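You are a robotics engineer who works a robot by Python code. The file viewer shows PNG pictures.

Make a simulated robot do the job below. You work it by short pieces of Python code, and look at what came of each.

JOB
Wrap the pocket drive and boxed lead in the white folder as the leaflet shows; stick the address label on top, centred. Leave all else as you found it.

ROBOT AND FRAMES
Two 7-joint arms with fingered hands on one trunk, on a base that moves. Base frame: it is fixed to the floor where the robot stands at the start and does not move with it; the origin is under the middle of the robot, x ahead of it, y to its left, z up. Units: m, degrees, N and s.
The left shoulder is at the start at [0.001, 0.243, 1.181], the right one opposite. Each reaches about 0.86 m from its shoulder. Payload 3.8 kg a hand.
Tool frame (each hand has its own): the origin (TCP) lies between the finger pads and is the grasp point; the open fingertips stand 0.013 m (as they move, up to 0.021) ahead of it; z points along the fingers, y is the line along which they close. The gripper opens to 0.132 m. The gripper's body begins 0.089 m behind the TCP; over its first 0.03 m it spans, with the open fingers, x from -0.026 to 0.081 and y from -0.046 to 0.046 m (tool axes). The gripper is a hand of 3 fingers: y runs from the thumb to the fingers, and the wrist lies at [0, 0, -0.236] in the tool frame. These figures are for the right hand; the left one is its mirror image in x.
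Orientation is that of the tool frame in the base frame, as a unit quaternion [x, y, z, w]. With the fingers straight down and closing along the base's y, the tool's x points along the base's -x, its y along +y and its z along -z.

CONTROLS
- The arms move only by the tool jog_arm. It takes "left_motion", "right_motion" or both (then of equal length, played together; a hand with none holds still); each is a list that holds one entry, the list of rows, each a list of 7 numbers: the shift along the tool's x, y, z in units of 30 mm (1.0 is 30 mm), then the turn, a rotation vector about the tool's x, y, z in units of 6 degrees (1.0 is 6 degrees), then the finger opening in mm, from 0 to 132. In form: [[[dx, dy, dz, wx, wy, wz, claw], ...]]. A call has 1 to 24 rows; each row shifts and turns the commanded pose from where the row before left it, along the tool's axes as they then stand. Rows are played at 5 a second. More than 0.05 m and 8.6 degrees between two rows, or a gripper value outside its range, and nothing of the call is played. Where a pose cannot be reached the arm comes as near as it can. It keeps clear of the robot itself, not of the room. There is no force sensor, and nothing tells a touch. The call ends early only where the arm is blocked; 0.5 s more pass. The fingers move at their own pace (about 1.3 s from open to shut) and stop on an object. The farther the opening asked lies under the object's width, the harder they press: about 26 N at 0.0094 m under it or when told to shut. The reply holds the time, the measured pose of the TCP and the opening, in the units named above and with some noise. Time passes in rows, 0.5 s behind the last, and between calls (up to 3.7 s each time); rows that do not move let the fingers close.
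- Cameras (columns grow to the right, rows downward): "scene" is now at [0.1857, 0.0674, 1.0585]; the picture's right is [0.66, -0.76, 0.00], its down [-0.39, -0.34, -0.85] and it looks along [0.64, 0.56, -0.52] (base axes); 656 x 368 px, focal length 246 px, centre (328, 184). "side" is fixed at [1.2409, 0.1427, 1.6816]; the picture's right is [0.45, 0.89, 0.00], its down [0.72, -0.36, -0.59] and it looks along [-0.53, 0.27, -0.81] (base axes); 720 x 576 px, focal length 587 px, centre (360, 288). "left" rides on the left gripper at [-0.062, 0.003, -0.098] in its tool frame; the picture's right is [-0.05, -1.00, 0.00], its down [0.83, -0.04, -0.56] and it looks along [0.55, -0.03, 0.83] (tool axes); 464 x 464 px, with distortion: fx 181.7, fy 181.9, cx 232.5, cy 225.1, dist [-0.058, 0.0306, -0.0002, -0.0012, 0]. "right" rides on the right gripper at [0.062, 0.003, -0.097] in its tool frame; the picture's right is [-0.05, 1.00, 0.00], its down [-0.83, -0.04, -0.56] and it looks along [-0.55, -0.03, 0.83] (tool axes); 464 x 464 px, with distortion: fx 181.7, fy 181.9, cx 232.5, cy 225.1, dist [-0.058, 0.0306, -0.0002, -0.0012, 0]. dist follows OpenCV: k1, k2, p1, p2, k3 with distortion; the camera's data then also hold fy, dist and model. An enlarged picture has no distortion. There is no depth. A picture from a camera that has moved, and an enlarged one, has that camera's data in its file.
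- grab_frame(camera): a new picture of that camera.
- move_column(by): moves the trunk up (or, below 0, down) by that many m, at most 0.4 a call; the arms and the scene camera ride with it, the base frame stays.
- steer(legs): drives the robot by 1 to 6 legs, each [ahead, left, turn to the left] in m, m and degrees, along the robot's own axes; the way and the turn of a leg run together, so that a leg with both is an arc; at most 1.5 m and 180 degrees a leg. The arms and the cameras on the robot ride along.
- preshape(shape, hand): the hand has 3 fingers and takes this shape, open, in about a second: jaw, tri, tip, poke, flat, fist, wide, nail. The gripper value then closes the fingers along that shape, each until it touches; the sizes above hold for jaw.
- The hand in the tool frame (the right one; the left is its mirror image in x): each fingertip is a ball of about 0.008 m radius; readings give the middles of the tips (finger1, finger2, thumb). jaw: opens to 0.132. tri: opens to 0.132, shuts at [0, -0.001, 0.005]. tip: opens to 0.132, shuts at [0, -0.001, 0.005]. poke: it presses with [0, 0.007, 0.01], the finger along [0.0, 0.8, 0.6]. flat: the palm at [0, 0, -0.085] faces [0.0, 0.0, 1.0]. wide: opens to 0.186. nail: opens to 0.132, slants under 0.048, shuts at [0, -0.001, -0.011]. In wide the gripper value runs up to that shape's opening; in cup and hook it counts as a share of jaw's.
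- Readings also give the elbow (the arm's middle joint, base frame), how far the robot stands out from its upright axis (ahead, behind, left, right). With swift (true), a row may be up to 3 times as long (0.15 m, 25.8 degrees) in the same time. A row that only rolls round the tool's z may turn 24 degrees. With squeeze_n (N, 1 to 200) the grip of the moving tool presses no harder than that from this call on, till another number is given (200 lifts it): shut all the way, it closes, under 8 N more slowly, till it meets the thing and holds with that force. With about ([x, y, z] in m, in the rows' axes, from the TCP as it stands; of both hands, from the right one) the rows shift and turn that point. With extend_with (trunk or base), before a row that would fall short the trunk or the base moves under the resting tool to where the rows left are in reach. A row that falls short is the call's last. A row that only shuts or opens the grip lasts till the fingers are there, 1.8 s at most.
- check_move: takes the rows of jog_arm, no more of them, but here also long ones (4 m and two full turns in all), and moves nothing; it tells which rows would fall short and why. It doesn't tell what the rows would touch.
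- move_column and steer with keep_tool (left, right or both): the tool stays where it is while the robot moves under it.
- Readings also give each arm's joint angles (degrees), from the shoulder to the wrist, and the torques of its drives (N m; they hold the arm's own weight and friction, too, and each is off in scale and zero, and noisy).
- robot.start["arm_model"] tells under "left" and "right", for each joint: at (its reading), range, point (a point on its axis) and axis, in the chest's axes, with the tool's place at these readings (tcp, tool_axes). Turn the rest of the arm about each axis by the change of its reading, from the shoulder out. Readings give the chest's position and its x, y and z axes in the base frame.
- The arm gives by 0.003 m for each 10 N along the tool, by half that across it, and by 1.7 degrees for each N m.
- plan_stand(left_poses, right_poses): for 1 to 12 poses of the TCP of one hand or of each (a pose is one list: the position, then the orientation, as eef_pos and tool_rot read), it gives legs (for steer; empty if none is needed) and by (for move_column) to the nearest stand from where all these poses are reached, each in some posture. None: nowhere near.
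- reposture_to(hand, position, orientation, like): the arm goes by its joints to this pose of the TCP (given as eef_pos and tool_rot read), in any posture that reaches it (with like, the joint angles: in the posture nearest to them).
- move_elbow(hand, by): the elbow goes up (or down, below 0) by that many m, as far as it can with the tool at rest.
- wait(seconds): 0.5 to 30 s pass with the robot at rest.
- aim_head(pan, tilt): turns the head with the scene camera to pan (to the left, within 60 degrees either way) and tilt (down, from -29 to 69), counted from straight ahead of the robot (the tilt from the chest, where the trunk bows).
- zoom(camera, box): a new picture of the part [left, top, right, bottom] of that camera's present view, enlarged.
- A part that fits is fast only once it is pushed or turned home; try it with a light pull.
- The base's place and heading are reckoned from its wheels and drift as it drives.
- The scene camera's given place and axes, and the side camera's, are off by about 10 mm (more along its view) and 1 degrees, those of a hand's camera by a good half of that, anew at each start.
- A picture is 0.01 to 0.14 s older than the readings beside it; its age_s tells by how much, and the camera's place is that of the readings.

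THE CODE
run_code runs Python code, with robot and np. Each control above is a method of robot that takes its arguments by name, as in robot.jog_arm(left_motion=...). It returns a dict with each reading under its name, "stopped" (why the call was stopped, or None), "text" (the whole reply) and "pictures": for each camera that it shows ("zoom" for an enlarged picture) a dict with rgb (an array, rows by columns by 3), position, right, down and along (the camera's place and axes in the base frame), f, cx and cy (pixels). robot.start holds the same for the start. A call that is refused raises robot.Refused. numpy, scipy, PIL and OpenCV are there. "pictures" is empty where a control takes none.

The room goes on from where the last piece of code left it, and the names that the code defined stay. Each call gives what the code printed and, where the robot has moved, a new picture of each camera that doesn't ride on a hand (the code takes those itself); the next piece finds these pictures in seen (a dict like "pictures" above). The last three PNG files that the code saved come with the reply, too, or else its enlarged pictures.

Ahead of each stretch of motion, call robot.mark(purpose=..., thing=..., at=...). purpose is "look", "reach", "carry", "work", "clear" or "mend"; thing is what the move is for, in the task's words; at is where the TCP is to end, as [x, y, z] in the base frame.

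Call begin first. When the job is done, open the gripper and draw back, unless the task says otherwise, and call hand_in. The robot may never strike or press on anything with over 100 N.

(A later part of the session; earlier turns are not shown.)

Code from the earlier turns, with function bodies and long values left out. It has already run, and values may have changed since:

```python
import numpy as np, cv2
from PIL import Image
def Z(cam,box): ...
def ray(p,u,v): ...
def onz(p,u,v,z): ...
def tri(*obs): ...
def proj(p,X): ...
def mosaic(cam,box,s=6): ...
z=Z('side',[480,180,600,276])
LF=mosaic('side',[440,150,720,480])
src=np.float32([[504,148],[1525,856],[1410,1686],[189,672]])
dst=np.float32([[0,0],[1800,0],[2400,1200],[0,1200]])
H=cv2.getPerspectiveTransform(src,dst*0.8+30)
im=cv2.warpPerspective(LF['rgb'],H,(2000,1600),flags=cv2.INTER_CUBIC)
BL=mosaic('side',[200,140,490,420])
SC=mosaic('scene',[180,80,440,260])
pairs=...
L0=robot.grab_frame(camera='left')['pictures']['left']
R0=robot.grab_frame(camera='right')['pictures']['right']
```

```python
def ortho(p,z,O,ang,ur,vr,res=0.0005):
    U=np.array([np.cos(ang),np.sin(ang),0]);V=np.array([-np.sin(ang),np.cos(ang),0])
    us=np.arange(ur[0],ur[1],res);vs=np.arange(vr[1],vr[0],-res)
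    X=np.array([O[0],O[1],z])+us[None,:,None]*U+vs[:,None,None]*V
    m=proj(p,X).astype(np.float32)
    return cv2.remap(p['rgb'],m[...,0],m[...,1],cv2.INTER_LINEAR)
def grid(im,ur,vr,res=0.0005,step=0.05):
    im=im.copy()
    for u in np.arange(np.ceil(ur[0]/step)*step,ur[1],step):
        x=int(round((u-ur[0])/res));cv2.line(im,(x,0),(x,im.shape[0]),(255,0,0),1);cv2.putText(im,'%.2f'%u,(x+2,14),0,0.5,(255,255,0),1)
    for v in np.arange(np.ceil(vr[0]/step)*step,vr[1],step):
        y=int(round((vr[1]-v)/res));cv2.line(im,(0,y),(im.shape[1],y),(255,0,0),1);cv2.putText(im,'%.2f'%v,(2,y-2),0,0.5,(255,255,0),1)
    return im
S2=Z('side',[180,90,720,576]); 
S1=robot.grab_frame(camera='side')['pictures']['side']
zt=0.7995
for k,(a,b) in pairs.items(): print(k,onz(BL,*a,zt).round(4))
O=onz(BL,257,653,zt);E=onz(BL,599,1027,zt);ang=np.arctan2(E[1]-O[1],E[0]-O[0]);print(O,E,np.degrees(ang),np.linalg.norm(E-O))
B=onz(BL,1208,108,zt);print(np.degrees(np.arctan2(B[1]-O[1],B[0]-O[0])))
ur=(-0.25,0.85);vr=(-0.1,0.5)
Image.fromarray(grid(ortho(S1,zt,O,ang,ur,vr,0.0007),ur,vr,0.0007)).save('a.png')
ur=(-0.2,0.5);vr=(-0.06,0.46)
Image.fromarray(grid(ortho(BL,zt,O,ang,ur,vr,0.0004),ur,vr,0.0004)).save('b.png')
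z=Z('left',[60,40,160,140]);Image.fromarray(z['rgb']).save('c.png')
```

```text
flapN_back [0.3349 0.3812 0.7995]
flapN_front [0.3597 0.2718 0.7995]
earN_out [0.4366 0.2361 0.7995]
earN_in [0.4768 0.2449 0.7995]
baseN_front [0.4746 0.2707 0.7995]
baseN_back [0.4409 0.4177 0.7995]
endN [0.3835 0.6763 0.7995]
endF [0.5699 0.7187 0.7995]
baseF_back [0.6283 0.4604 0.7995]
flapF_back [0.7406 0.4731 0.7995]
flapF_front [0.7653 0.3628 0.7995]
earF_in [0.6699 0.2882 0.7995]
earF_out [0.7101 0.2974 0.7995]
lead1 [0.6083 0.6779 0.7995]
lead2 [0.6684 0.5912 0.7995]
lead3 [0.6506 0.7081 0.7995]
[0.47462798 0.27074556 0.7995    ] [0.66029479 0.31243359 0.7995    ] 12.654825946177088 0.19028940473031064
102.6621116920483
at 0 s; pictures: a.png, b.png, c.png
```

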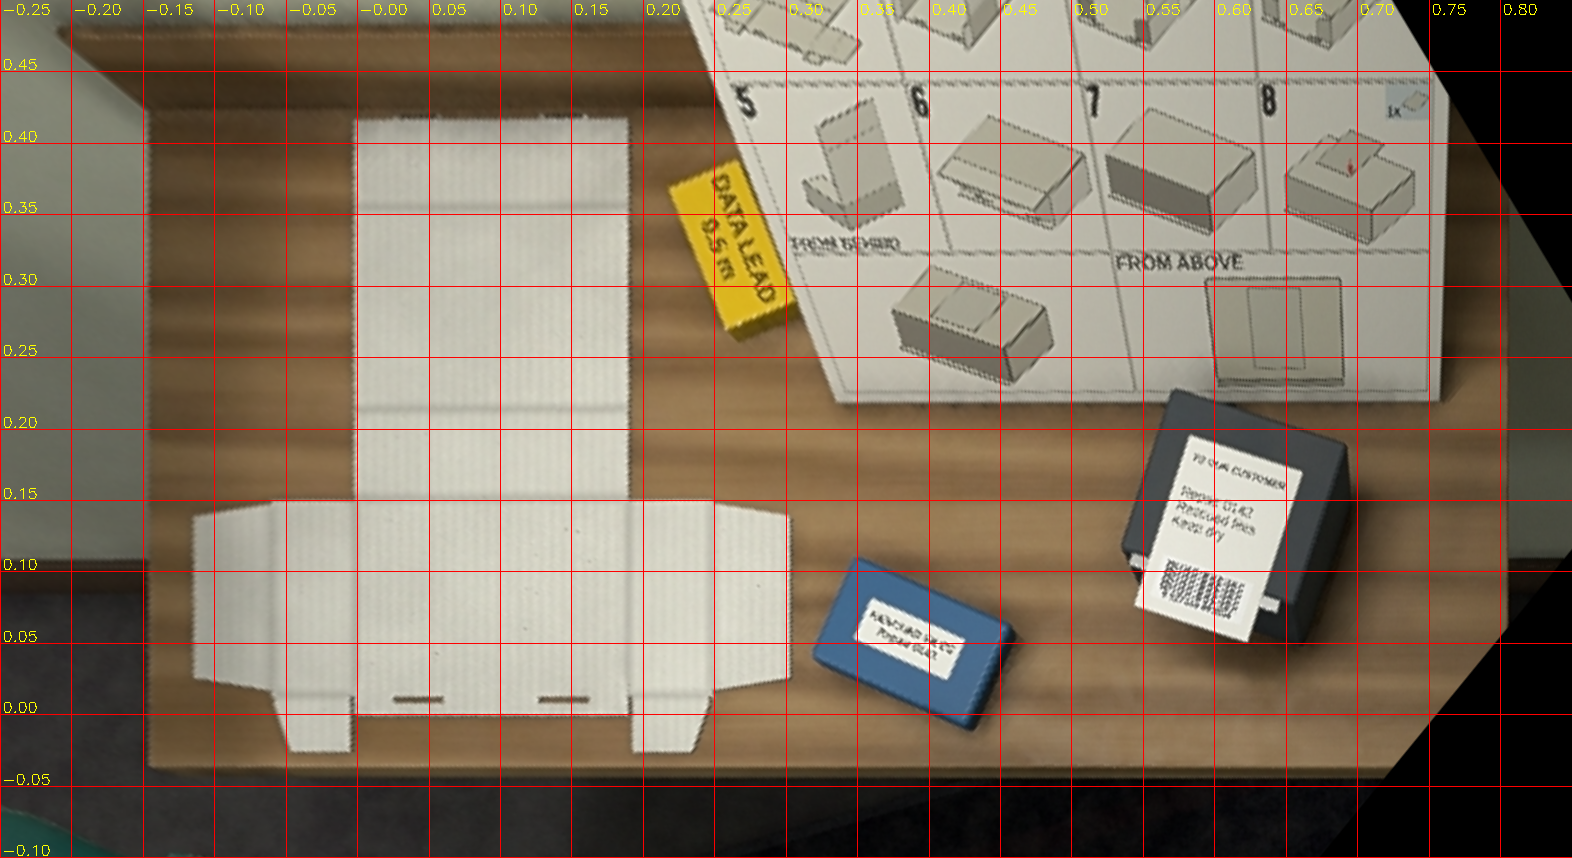

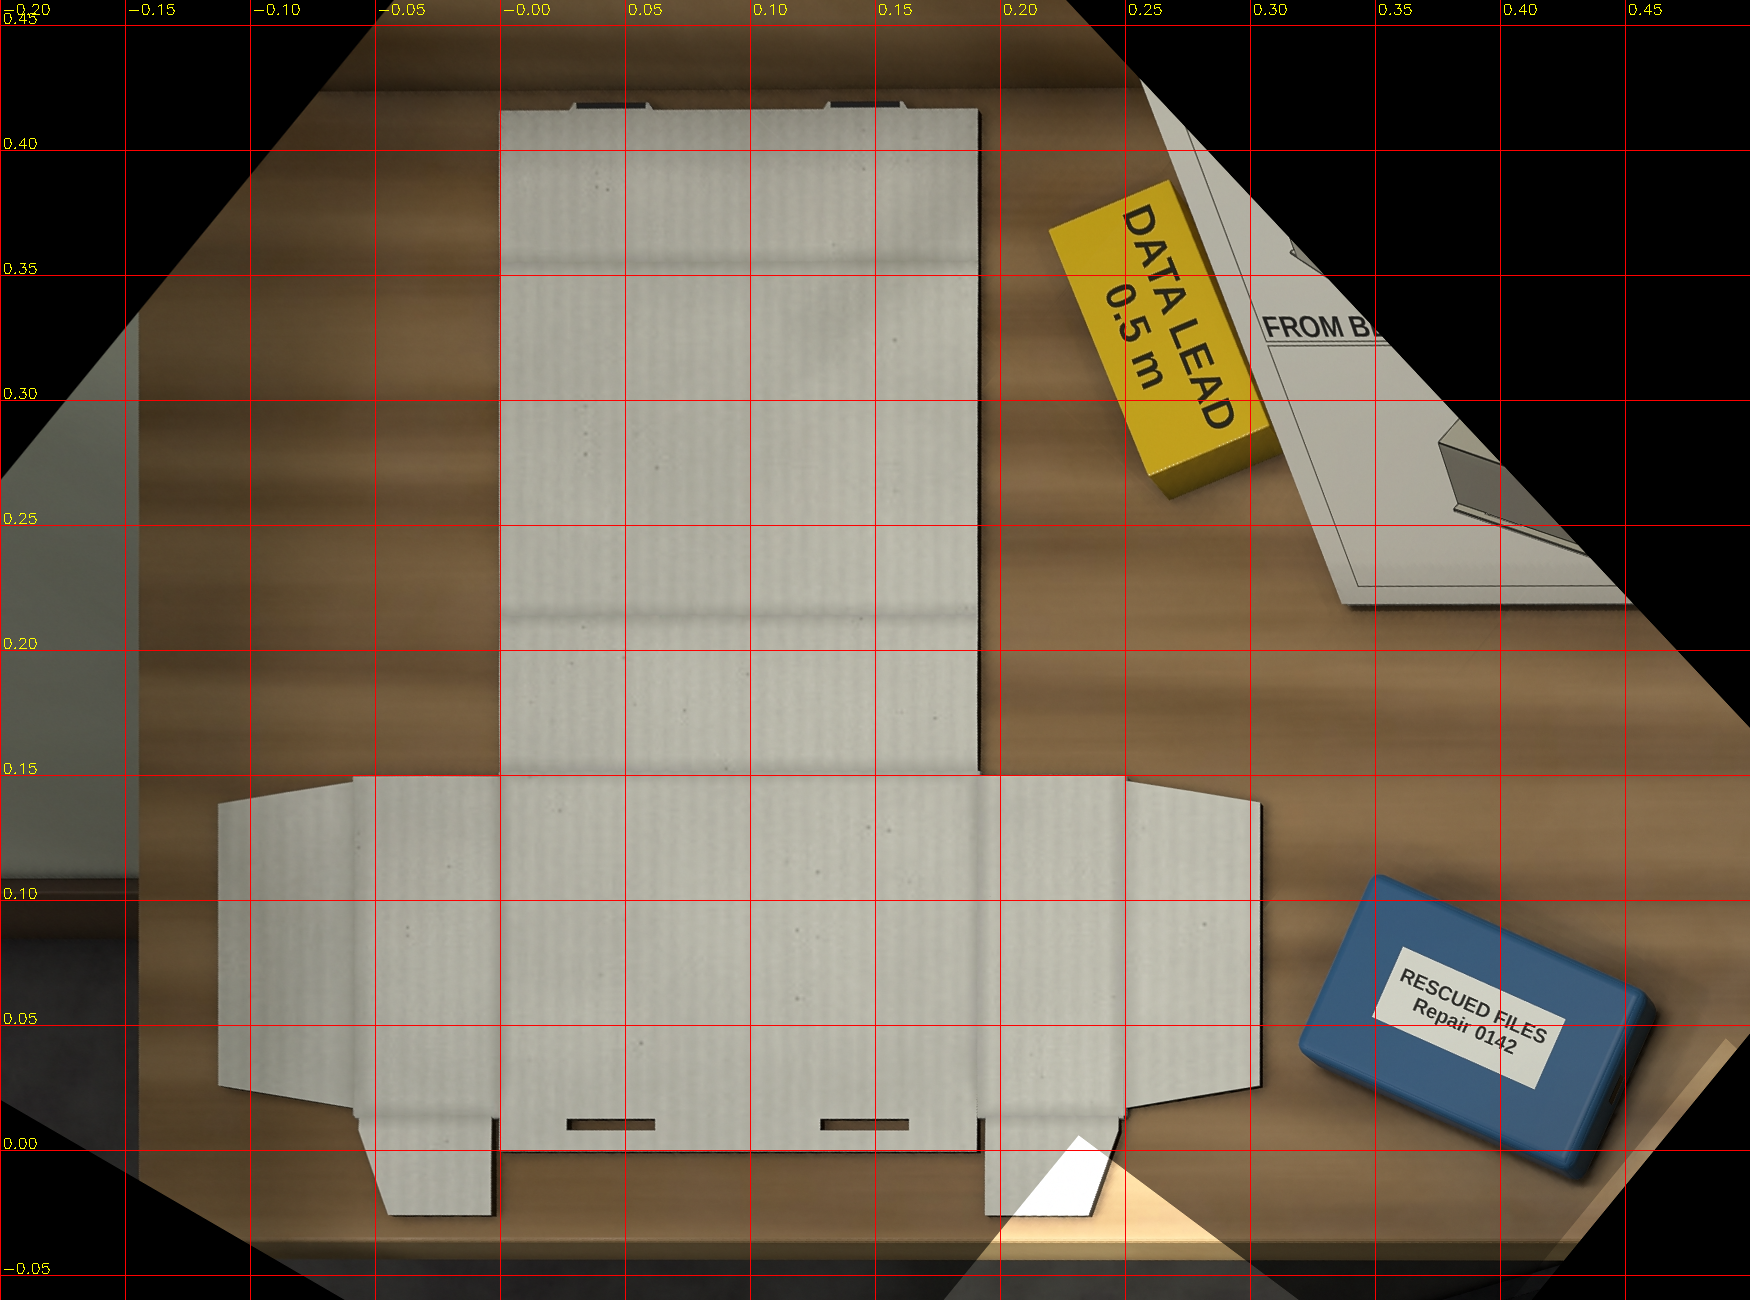

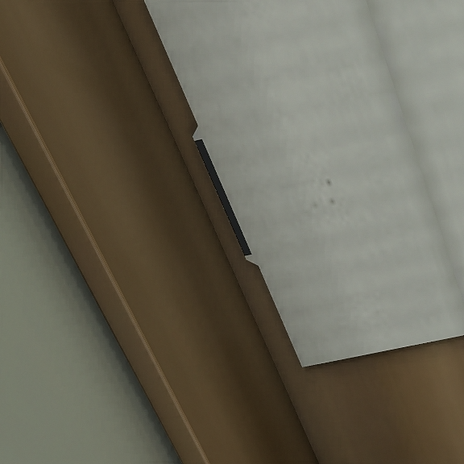

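```python
from scipy.spatial.transform import Rotation as Rot
from scipy.optimize import least_squares
np.set_printoptions(suppress=True,precision=4,linewidth=160)
O0=O.copy();ang0=ang
def toS(X,O=O0,a=ang0):
    d=np.asarray(X)-O; return np.array([d[0]*np.cos(a)+d[1]*np.sin(a),-d[0]*np.sin(a)+d[1]*np.cos(a),X[2]])
sc=robot.start['pictures']['scene']
print('slipper',toS(onz(sc,436,260,0.02)),toS(onz(sc,458,308,0.02)))
print('cord',toS(onz(sc,562,276,0)),toS(onz(sc,622,367,0)),toS(onz(R0,143,206,0)),toS(onz(R0,201,273,0)))
print('paper',toS(onz(R0,56,180,0.01)),'box',toS(onz(R0,87,214,0.1)),toS(onz(R0,157,258,0.1)),'green',toS(onz(R0,60,262,0.0)))
print('robot',toS([0,0,0]))
def LFp(x,y): return (LF,x,y)
P={'lab_bl':((594,1518),(1206,71)),'lab_br':((764,1793),(1279,56)),'lab_fl':((184,1676),(1355,108)),'lab_fr':((338,1967),(1436,87)),'leaf_bl':((20,900),(918,292))}
for k,(a,b) in P.items():
    X,e=tri((LF,*a),(SC,*b)); print(k,toS(X),np.round(e,4))
X,e=tri((LF,539,26),(sc,288,33));print('leaf tl',toS(X),e)
for k in ['lead1','lead2','lead3','baseN_front','endF','earF_out']:
    X,e=tri((BL,*pairs[k][0]),(SC,*pairs[k][1])); print(k,toS(X))
for a,b in [((1075,1283),(1198,294)),((1177,1259),(1282,266)),((1253,1474),(1336,283)),((1147,1500),(1255,316))]:
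    X,e=tri((BL,*a),(SC,*b)); print('drive label',toS(X),e)
z=Z('side',[265,10,375,105]);Image.fromarray(z['rgb']).save('a.png')
z=Z('scene',[135,20,235,76]);Image.fromarray(z['rgb']).save('b.png')
z=Z('side',[0,0,260,390]);Image.fromarray(z['rgb']).save('c.png')
```

```text
slipper [ 0.7578 -0.2119  0.02  ] [ 0.5163 -0.3371  0.02  ]
cord [ 0.9744 -0.7973  0.    ] [ 0.5693 -0.8965  0.    ] [ 0.2481 -0.9633  0.    ] [ 0.9926 -0.8191  0.    ]
paper [-0.0743 -1.3972  0.01  ] box [ 0.1626 -1.2872  0.1   ] [ 0.6422 -1.0316  0.1   ] green [ 0.5368 -1.9663  0.    ]
robot [-0.5224 -0.1602  0.    ]
lab_bl [0.5972 0.1459 0.8806] [0.0043 0.0043]
lab_br [0.6685 0.1215 0.8804] [0.0054 0.0054]
lab_fl [0.56   0.0438 0.8744] [0.0016 0.0016]
lab_fr [0.6325 0.0162 0.877 ] [0.0046 0.0046]
leaf_bl [0.3419 0.2102 0.8067] [0.0034 0.0034]
leaf tl [0.3415 0.3574 1.0652] [np.float64(0.004463549371193487), np.float64(0.004463549371193376)]
lead1 [0.2318 0.3507 0.8168]
lead2 [0.2705 0.2544 0.8161]
lead3 [0.2789 0.37   0.8169]
baseN_front [-0.0006 -0.0015  0.7978]
endF [0.1961 0.4088 0.8035]
earF_out [ 0.2362 -0.0283  0.7995]
drive label [0.3552 0.054  0.8205] [np.float64(0.008036067349375538), np.float64(0.008036067349375587)]
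drive label [0.3825 0.0453 0.8412] [np.float64(0.017146207629662902), np.float64(0.017146207629662628)]
drive label [0.4355 0.0278 0.8189] [np.float64(0.015918862010774498), np.float64(0.015918862010774474)]
drive label [0.4096 0.0367 0.7947] [np.float64(0.009800202347424236), np.float64(0.009800202347424363)]
at 0 s; pictures: a.png, b.png, c.png
```

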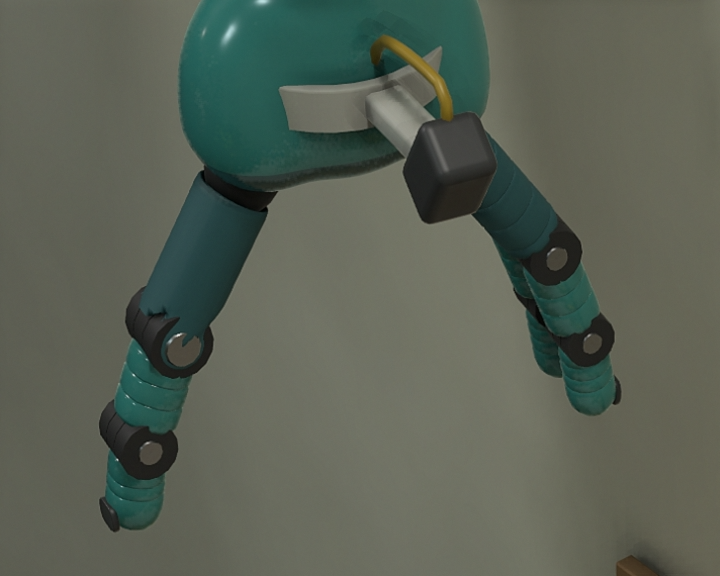

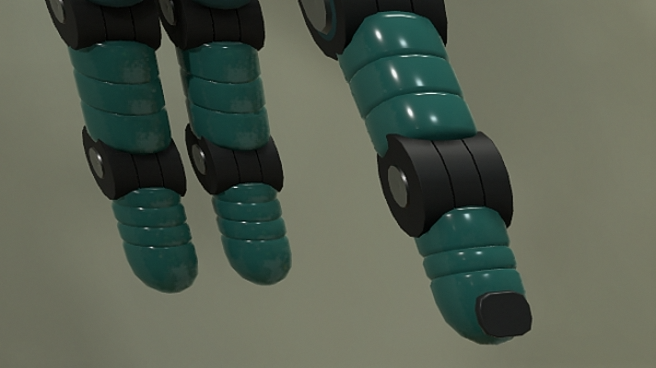

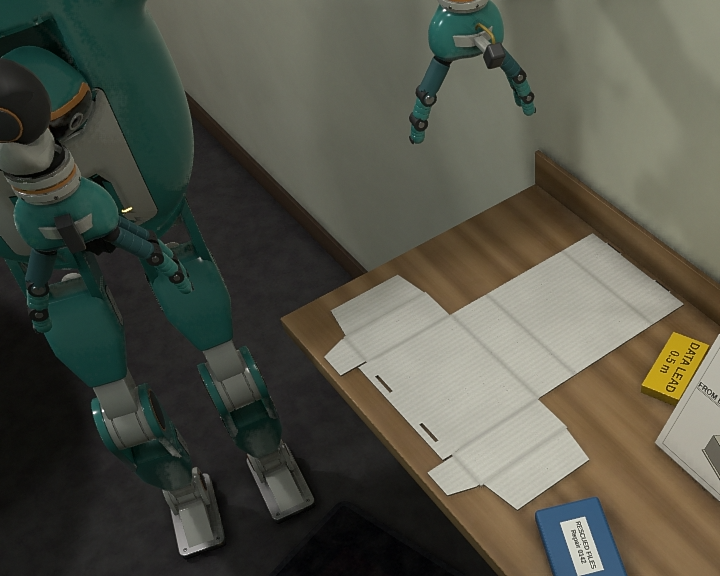

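```python
AM=robot.start['arm_model']
ST={'r':robot.start}
def upd(r):
    if 'left_eef_pos' in r: ST['r']=r
    if r.get('stopped'): print('STOPPED:',r['stopped'])
    return r
def fromS(u,v,z,O=O0,a=ang0):
    return np.array([O[0]+u*np.cos(a)-v*np.sin(a),O[1]+u*np.sin(a)+v*np.cos(a),z])
goal=fromS(0.11,-0.34,0);gh=ang0+np.pi/2
def arc(cur,goal,gh):
    x,y,h=cur;h=np.radians(h);th=gh-h
    d=goal[:2]-np.array([x,y]);c,s=np.cos(h),np.sin(h);d=np.array([c*d[0]+s*d[1],-s*d[0]+c*d[1]])
    if abs(th)<1e-4: return [d[0],d[1],0.0]
    V=np.array([[np.sin(th),-(1-np.cos(th))],[1-np.cos(th),np.sin(th)]])/th
    a=np.linalg.solve(V,d);return [float(a[0]),float(a[1]),float(np.degrees(th))]
leg=arc(robot.start['robot x, y, heading'],goal,gh);print(goal,leg)
robot.mark(purpose='reach',thing='white folder',at=fromS(0.08,0.10,1.016).tolist())
r=upd(robot.steer(legs=[[x/2 for x in leg]]));print(r['text'])
```

```text
[ 0.6564 -0.0369  0.    ] [0.43969070463776067, -0.6163797625836693, 102.65482594617708]
time_s: 3.5
left_eef_pos: [0.1492, 0.4025, 1.0363]
left_tool_rot: [-0.434, 0.901, 0.0, 0.0]
left_finger_gap: 0.132
left_shape: jaw
left_fingertips: [[-0.0119, 0.0738, 0.0049], [0.0121, 0.0734, 0.0052], [0.0003, -0.0745, 0.004]]
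left_joint angles: [-3.6, 128.4, -6.8, 101.3, -53.6, 67.4, -86.0]
left_joint torques: [6.26, 10.2, 4.53, -3.5, 0.12, -0.1, -0.01]
left_elbow: [-0.0216, 0.1791, 1.3725]
right_eef_pos: [0.5786, 0.1864, 1.016]
right_tool_rot: [-0.434, 0.901, 0.001, 0.001]
right_finger_gap: 0.132
right_shape: jaw
right_fingertips: [[0.0117, 0.0734, 0.0056], [-0.0118, 0.074, 0.0048], [-0.0003, -0.0744, 0.0044]]
right_joint angles: [96.9, 27.5, -66.9, 85.5, 92.2, -96.4, -12.0]
right_joint torques: [18.3, 4.39, 5.28, 0.06, -0.16, 0.02, 0.12]
right_elbow: [0.7431, -0.0604, 1.218]
trunk travel left (down, up): [-0.482, 0.0]
robot x, y, heading: [0.3285, -0.1794, 51.5]
stands out: [0.482, 0.28, 0.587, 0.321]
chest position: [0.319, -0.191, 1.1837]
chest axes: [[0.6184, 0.7765, -0.1211], [-0.7823, 0.6229, -0.0005], [0.075, 0.095, 0.9926]]
head pan, tilt: [41.0, 31.3]
at 3 s; pictures: scene, side
```

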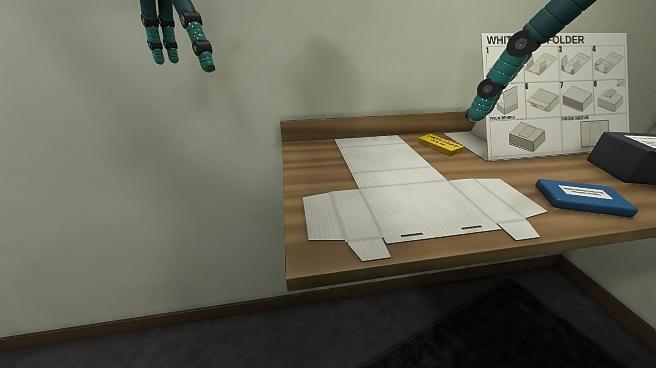

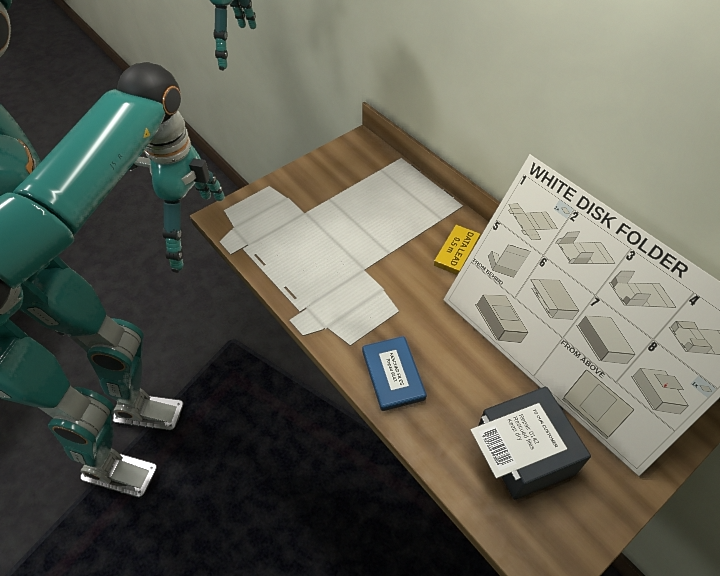

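```python
leg=arc(ST['r']['robot x, y, heading'],goal,gh);print(leg)
r=upd(robot.steer(legs=[leg]))
r=upd(robot.aim_head(pan=0,tilt=33));print(r['text'])
```

```text
[0.21944982786453382, -0.29755236398503554, 51.154825946177084]
time_s: 8.3
left_eef_pos: [0.0934, 0.1814, 1.0368]
left_tool_rot: [0.784, -0.621, 0.0, 0.001]
left_finger_gap: 0.132
left_shape: jaw
left_fingertips: [[-0.0119, 0.0738, 0.0049], [0.0121, 0.0734, 0.0052], [0.0003, -0.0745, 0.004]]
left_joint angles: [-3.6, 128.4, -6.8, 101.3, -53.6, 67.4, -86.0]
left_joint torques: [5.98, 9.91, 4.42, -3.52, -0.01, -0.14, 0.0]
left_elbow: [0.1639, -0.0943, 1.3714]
right_eef_pos: [0.5288, 0.3816, 1.0164]
right_tool_rot: [0.783, -0.622, 0.001, 0.0]
right_finger_gap: 0.132
right_shape: jaw
right_fingertips: [[0.0117, 0.0734, 0.0056], [-0.0118, 0.074, 0.0048], [-0.0003, -0.0744, 0.0044]]
right_joint angles: [96.9, 27.5, -66.9, 85.5, 92.2, -96.4, -12.0]
right_joint torques: [18.47, 4.09, 4.94, -0.06, -0.13, 0.08, 0.06]
right_elbow: [0.8247, 0.3564, 1.2195]
trunk travel left (down, up): [-0.482, 0.0]
robot x, y, heading: [0.6621, -0.0391, 102.8]
stands out: [0.482, 0.28, 0.586, 0.321]
chest position: [0.6649, -0.0546, 1.1832]
chest axes: [[-0.2264, 0.9665, -0.121], [-0.9737, -0.228, 0.0], [-0.0276, 0.1178, 0.9927]]
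head pan, tilt: [0.1, 32.9]
at 8 s; pictures: scene, side
```

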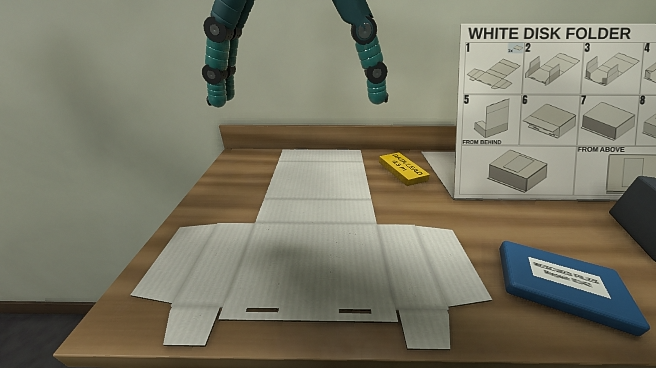

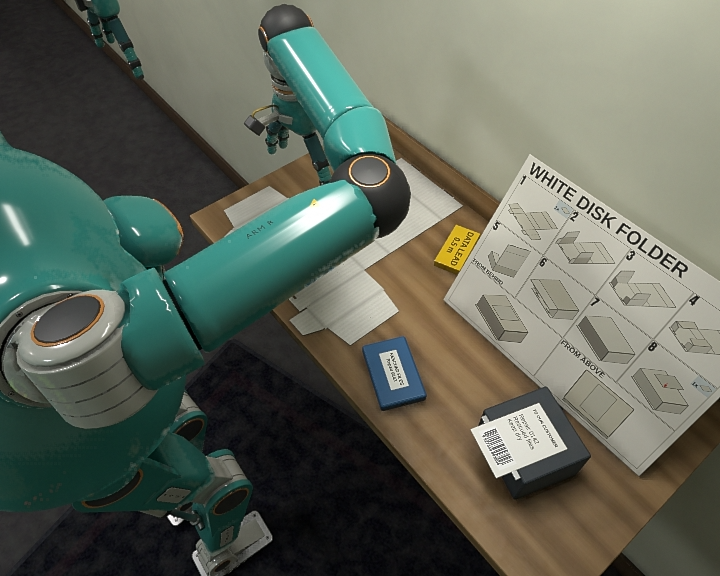

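```python
def zoomcam(cam,box): return Z(cam,box)
def save(p,name,s=1):
    im=p['rgb'] if isinstance(p,dict) else p
    if s!=1: im=cv2.resize(im,None,fx=s,fy=s,interpolation=cv2.INTER_CUBIC)
    Image.fromarray(im).save(name)
SC1=mosaic('scene',[110,0,656,368],s=3)
save(SC1,'a.png')
R1=robot.grab_frame(camera='right')['pictures']['right'];save(R1,'b.png',2)
L1=robot.grab_frame(camera='left')['pictures']['left'];save(L1,'c.png',2)
print({a:b for a,b in SC1.items() if a!='rgb'})
```

```text
{'position': array([0.612 , 0.1667, 1.0557]), 'right': array([0.9733, 0.2294, 0.    ]), 'down': array([ 0.1246, -0.5287, -0.8396]), 'along': array([-0.1926,  0.8172, -0.5432]), 'f': 737.4000000000001, 'cx': 654.0, 'cy': 552.0, 'age_s': 0.042}
at 8 s; pictures: a.png, b.png, c.png
```

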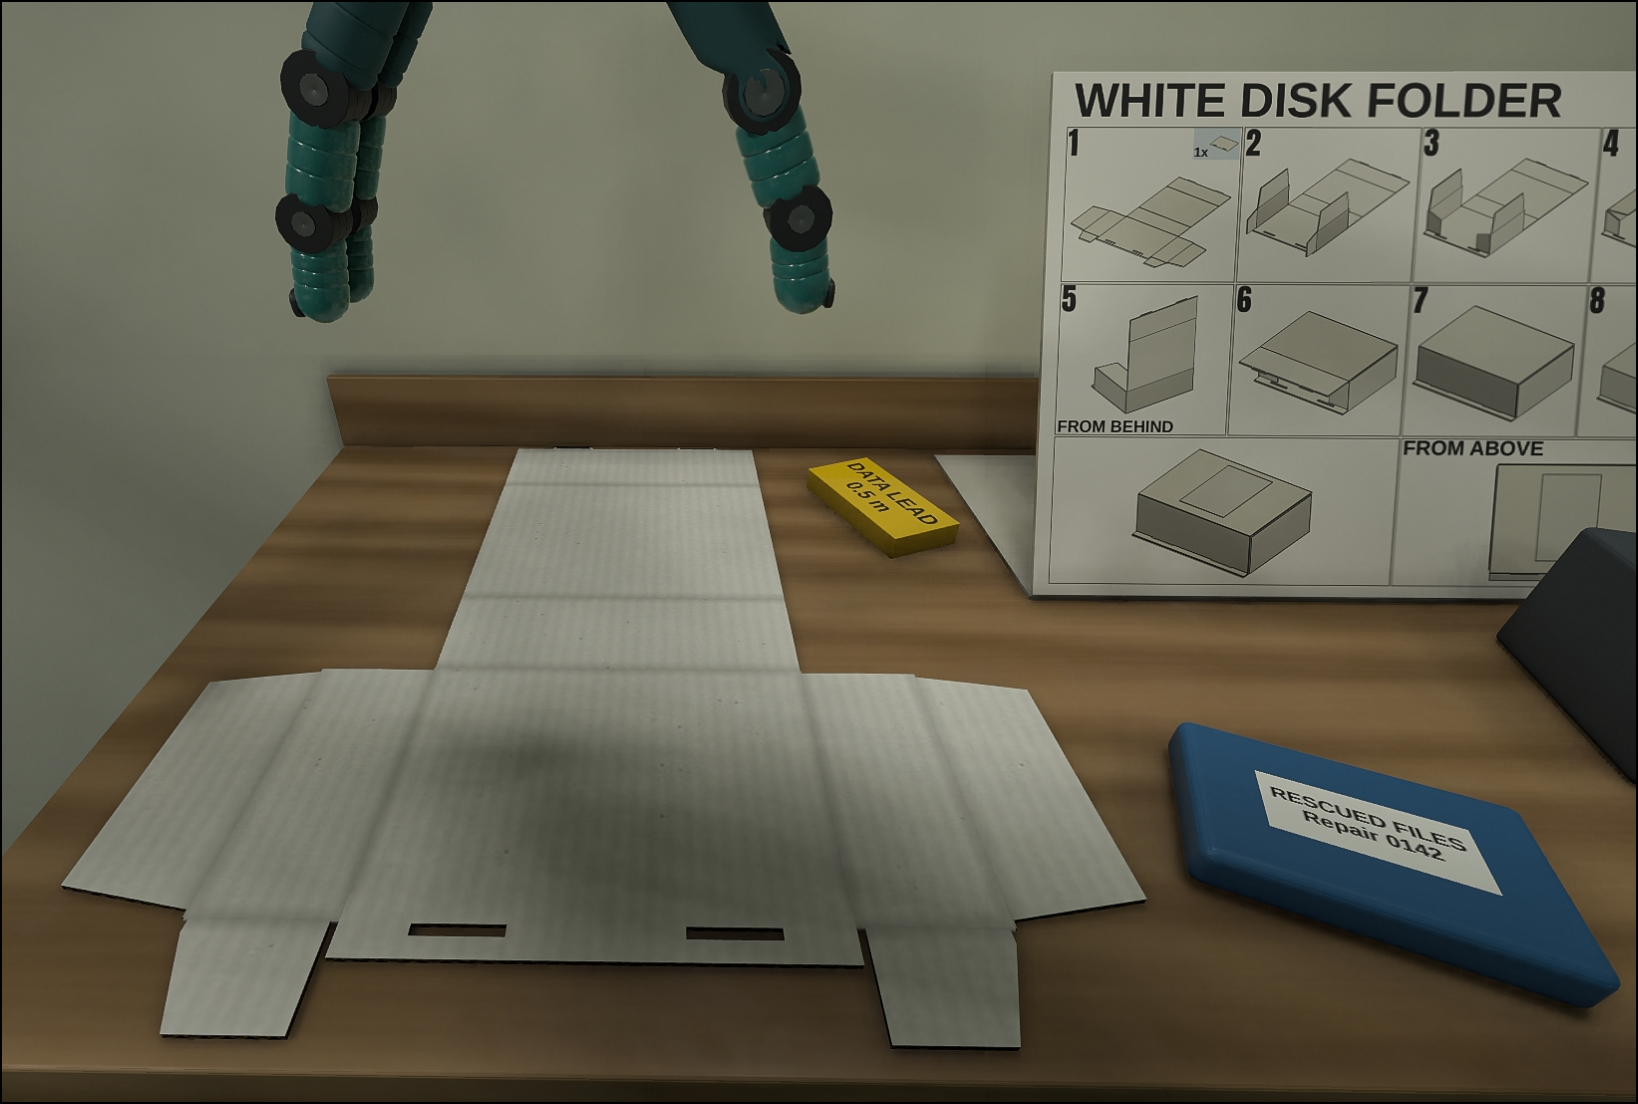

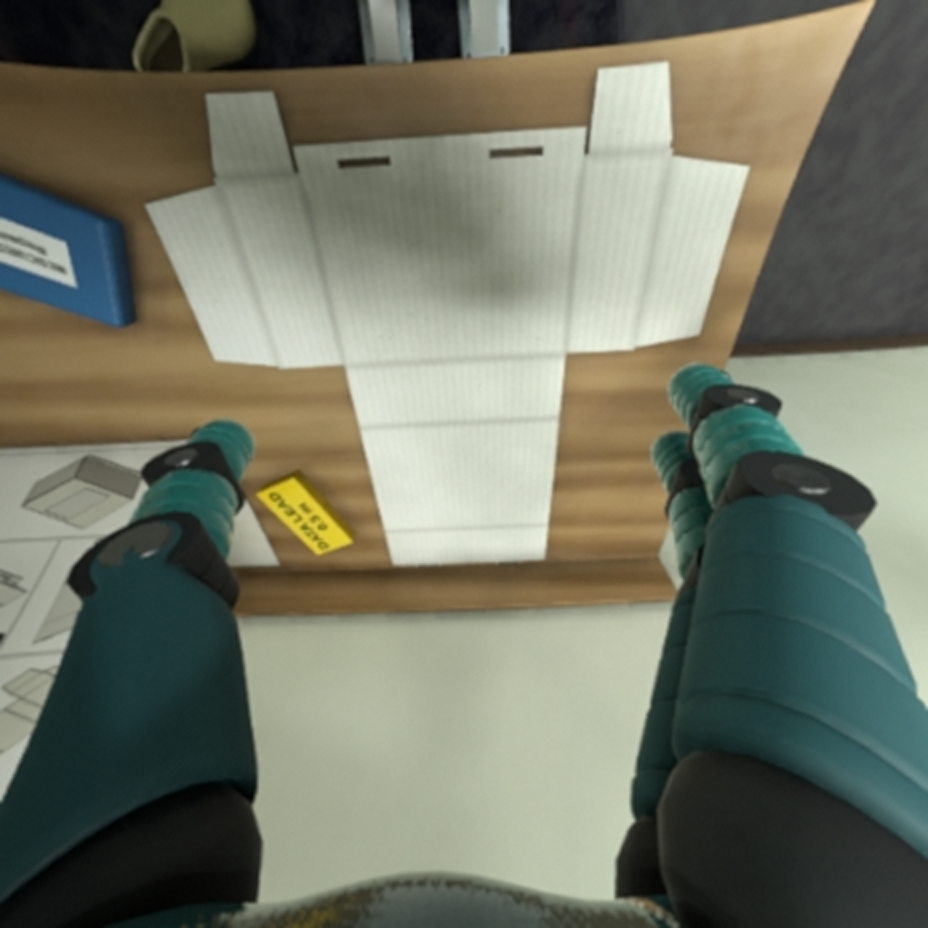

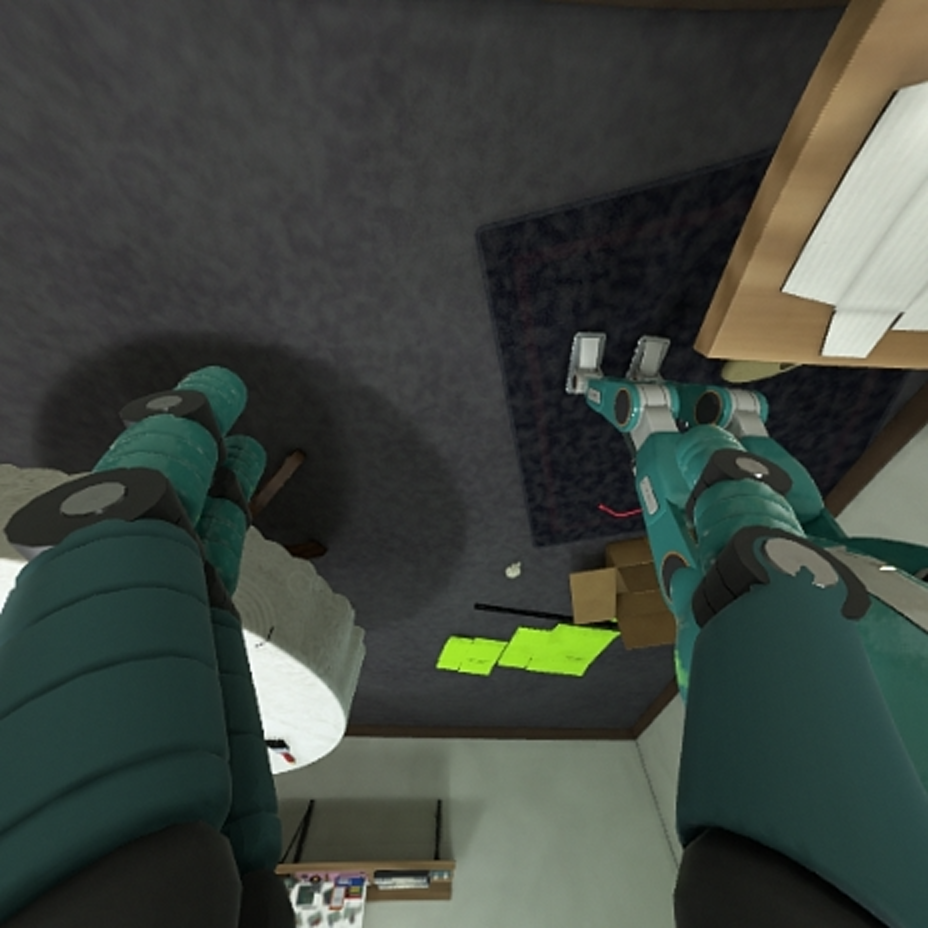

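```python
def hmosaic(cam,box,s=4,tile=None):
    base=robot.grab_frame(camera=cam)['pictures'][cam]
    l,t,r,b=box
    K=np.array([[base['f'],0,base['cx']],[0,base['fy'],base['cy']],[0,0,1]])
    c=np.array([[l,t],[r,t],[l,b],[r,b],[(l+r)/2,t],[(l+r)/2,b],[l,(t+b)/2],[r,(t+b)/2]],float)
    n=cv2.undistortPoints(c[:,None],K,np.array(base['dist']))[:,0]
    F=base['f']*s;lo=n.min(0);hi=n.max(0)
    W,H=((hi-lo)*F).astype(int);cx,cy=-lo*F
    out=np.zeros((H,W,3),np.uint8);w=tile or 464//s
    for y in range(t,b,w-12):
        for x in range(l,r,w-12):
            x0=min(x,464-w);y0=min(y,464-w)
            z=Z(cam,[x0,y0,x0+w,y0+w])
            Rz=np.array([z['right'],z['down'],z['along']]);Rb=np.array([base['right'],base['down'],base['along']])
            M=np.array([[F,0,cx],[0,F,cy],[0,0,1]])@Rb@Rz.T@np.linalg.inv(np.array([[z['f'],0,z['cx']],[0,z.get('fy',z['f']),z['cy']],[0,0,1]]))
            im=cv2.warpPerspective(z['rgb'],M,(W,H))
            m=cv2.warpPerspective(np.ones(z['rgb'].shape[:2],np.uint8)*255,M,(W,H))
            m=cv2.erode(m,np.ones((3,3)))==255
            out[m]=im[m]
    p={k:base[k] for k in ['position','right','down','along']};p.update(rgb=out,f=F,cx=cx,cy=cy)
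    return p
RM1=hmosaic('right',[0,20,400,290],4);save(RM1,'a.png')
LM1=hmosaic('left',[60,30,464,260],4);save(LM1,'b.png')
SD1=mosaic('side',[60,0,360,210],5);save(SD1,'c.png')
rd1=ST['r']
```

```text
at 8 s; pictures: a.png, b.png, c.png
```

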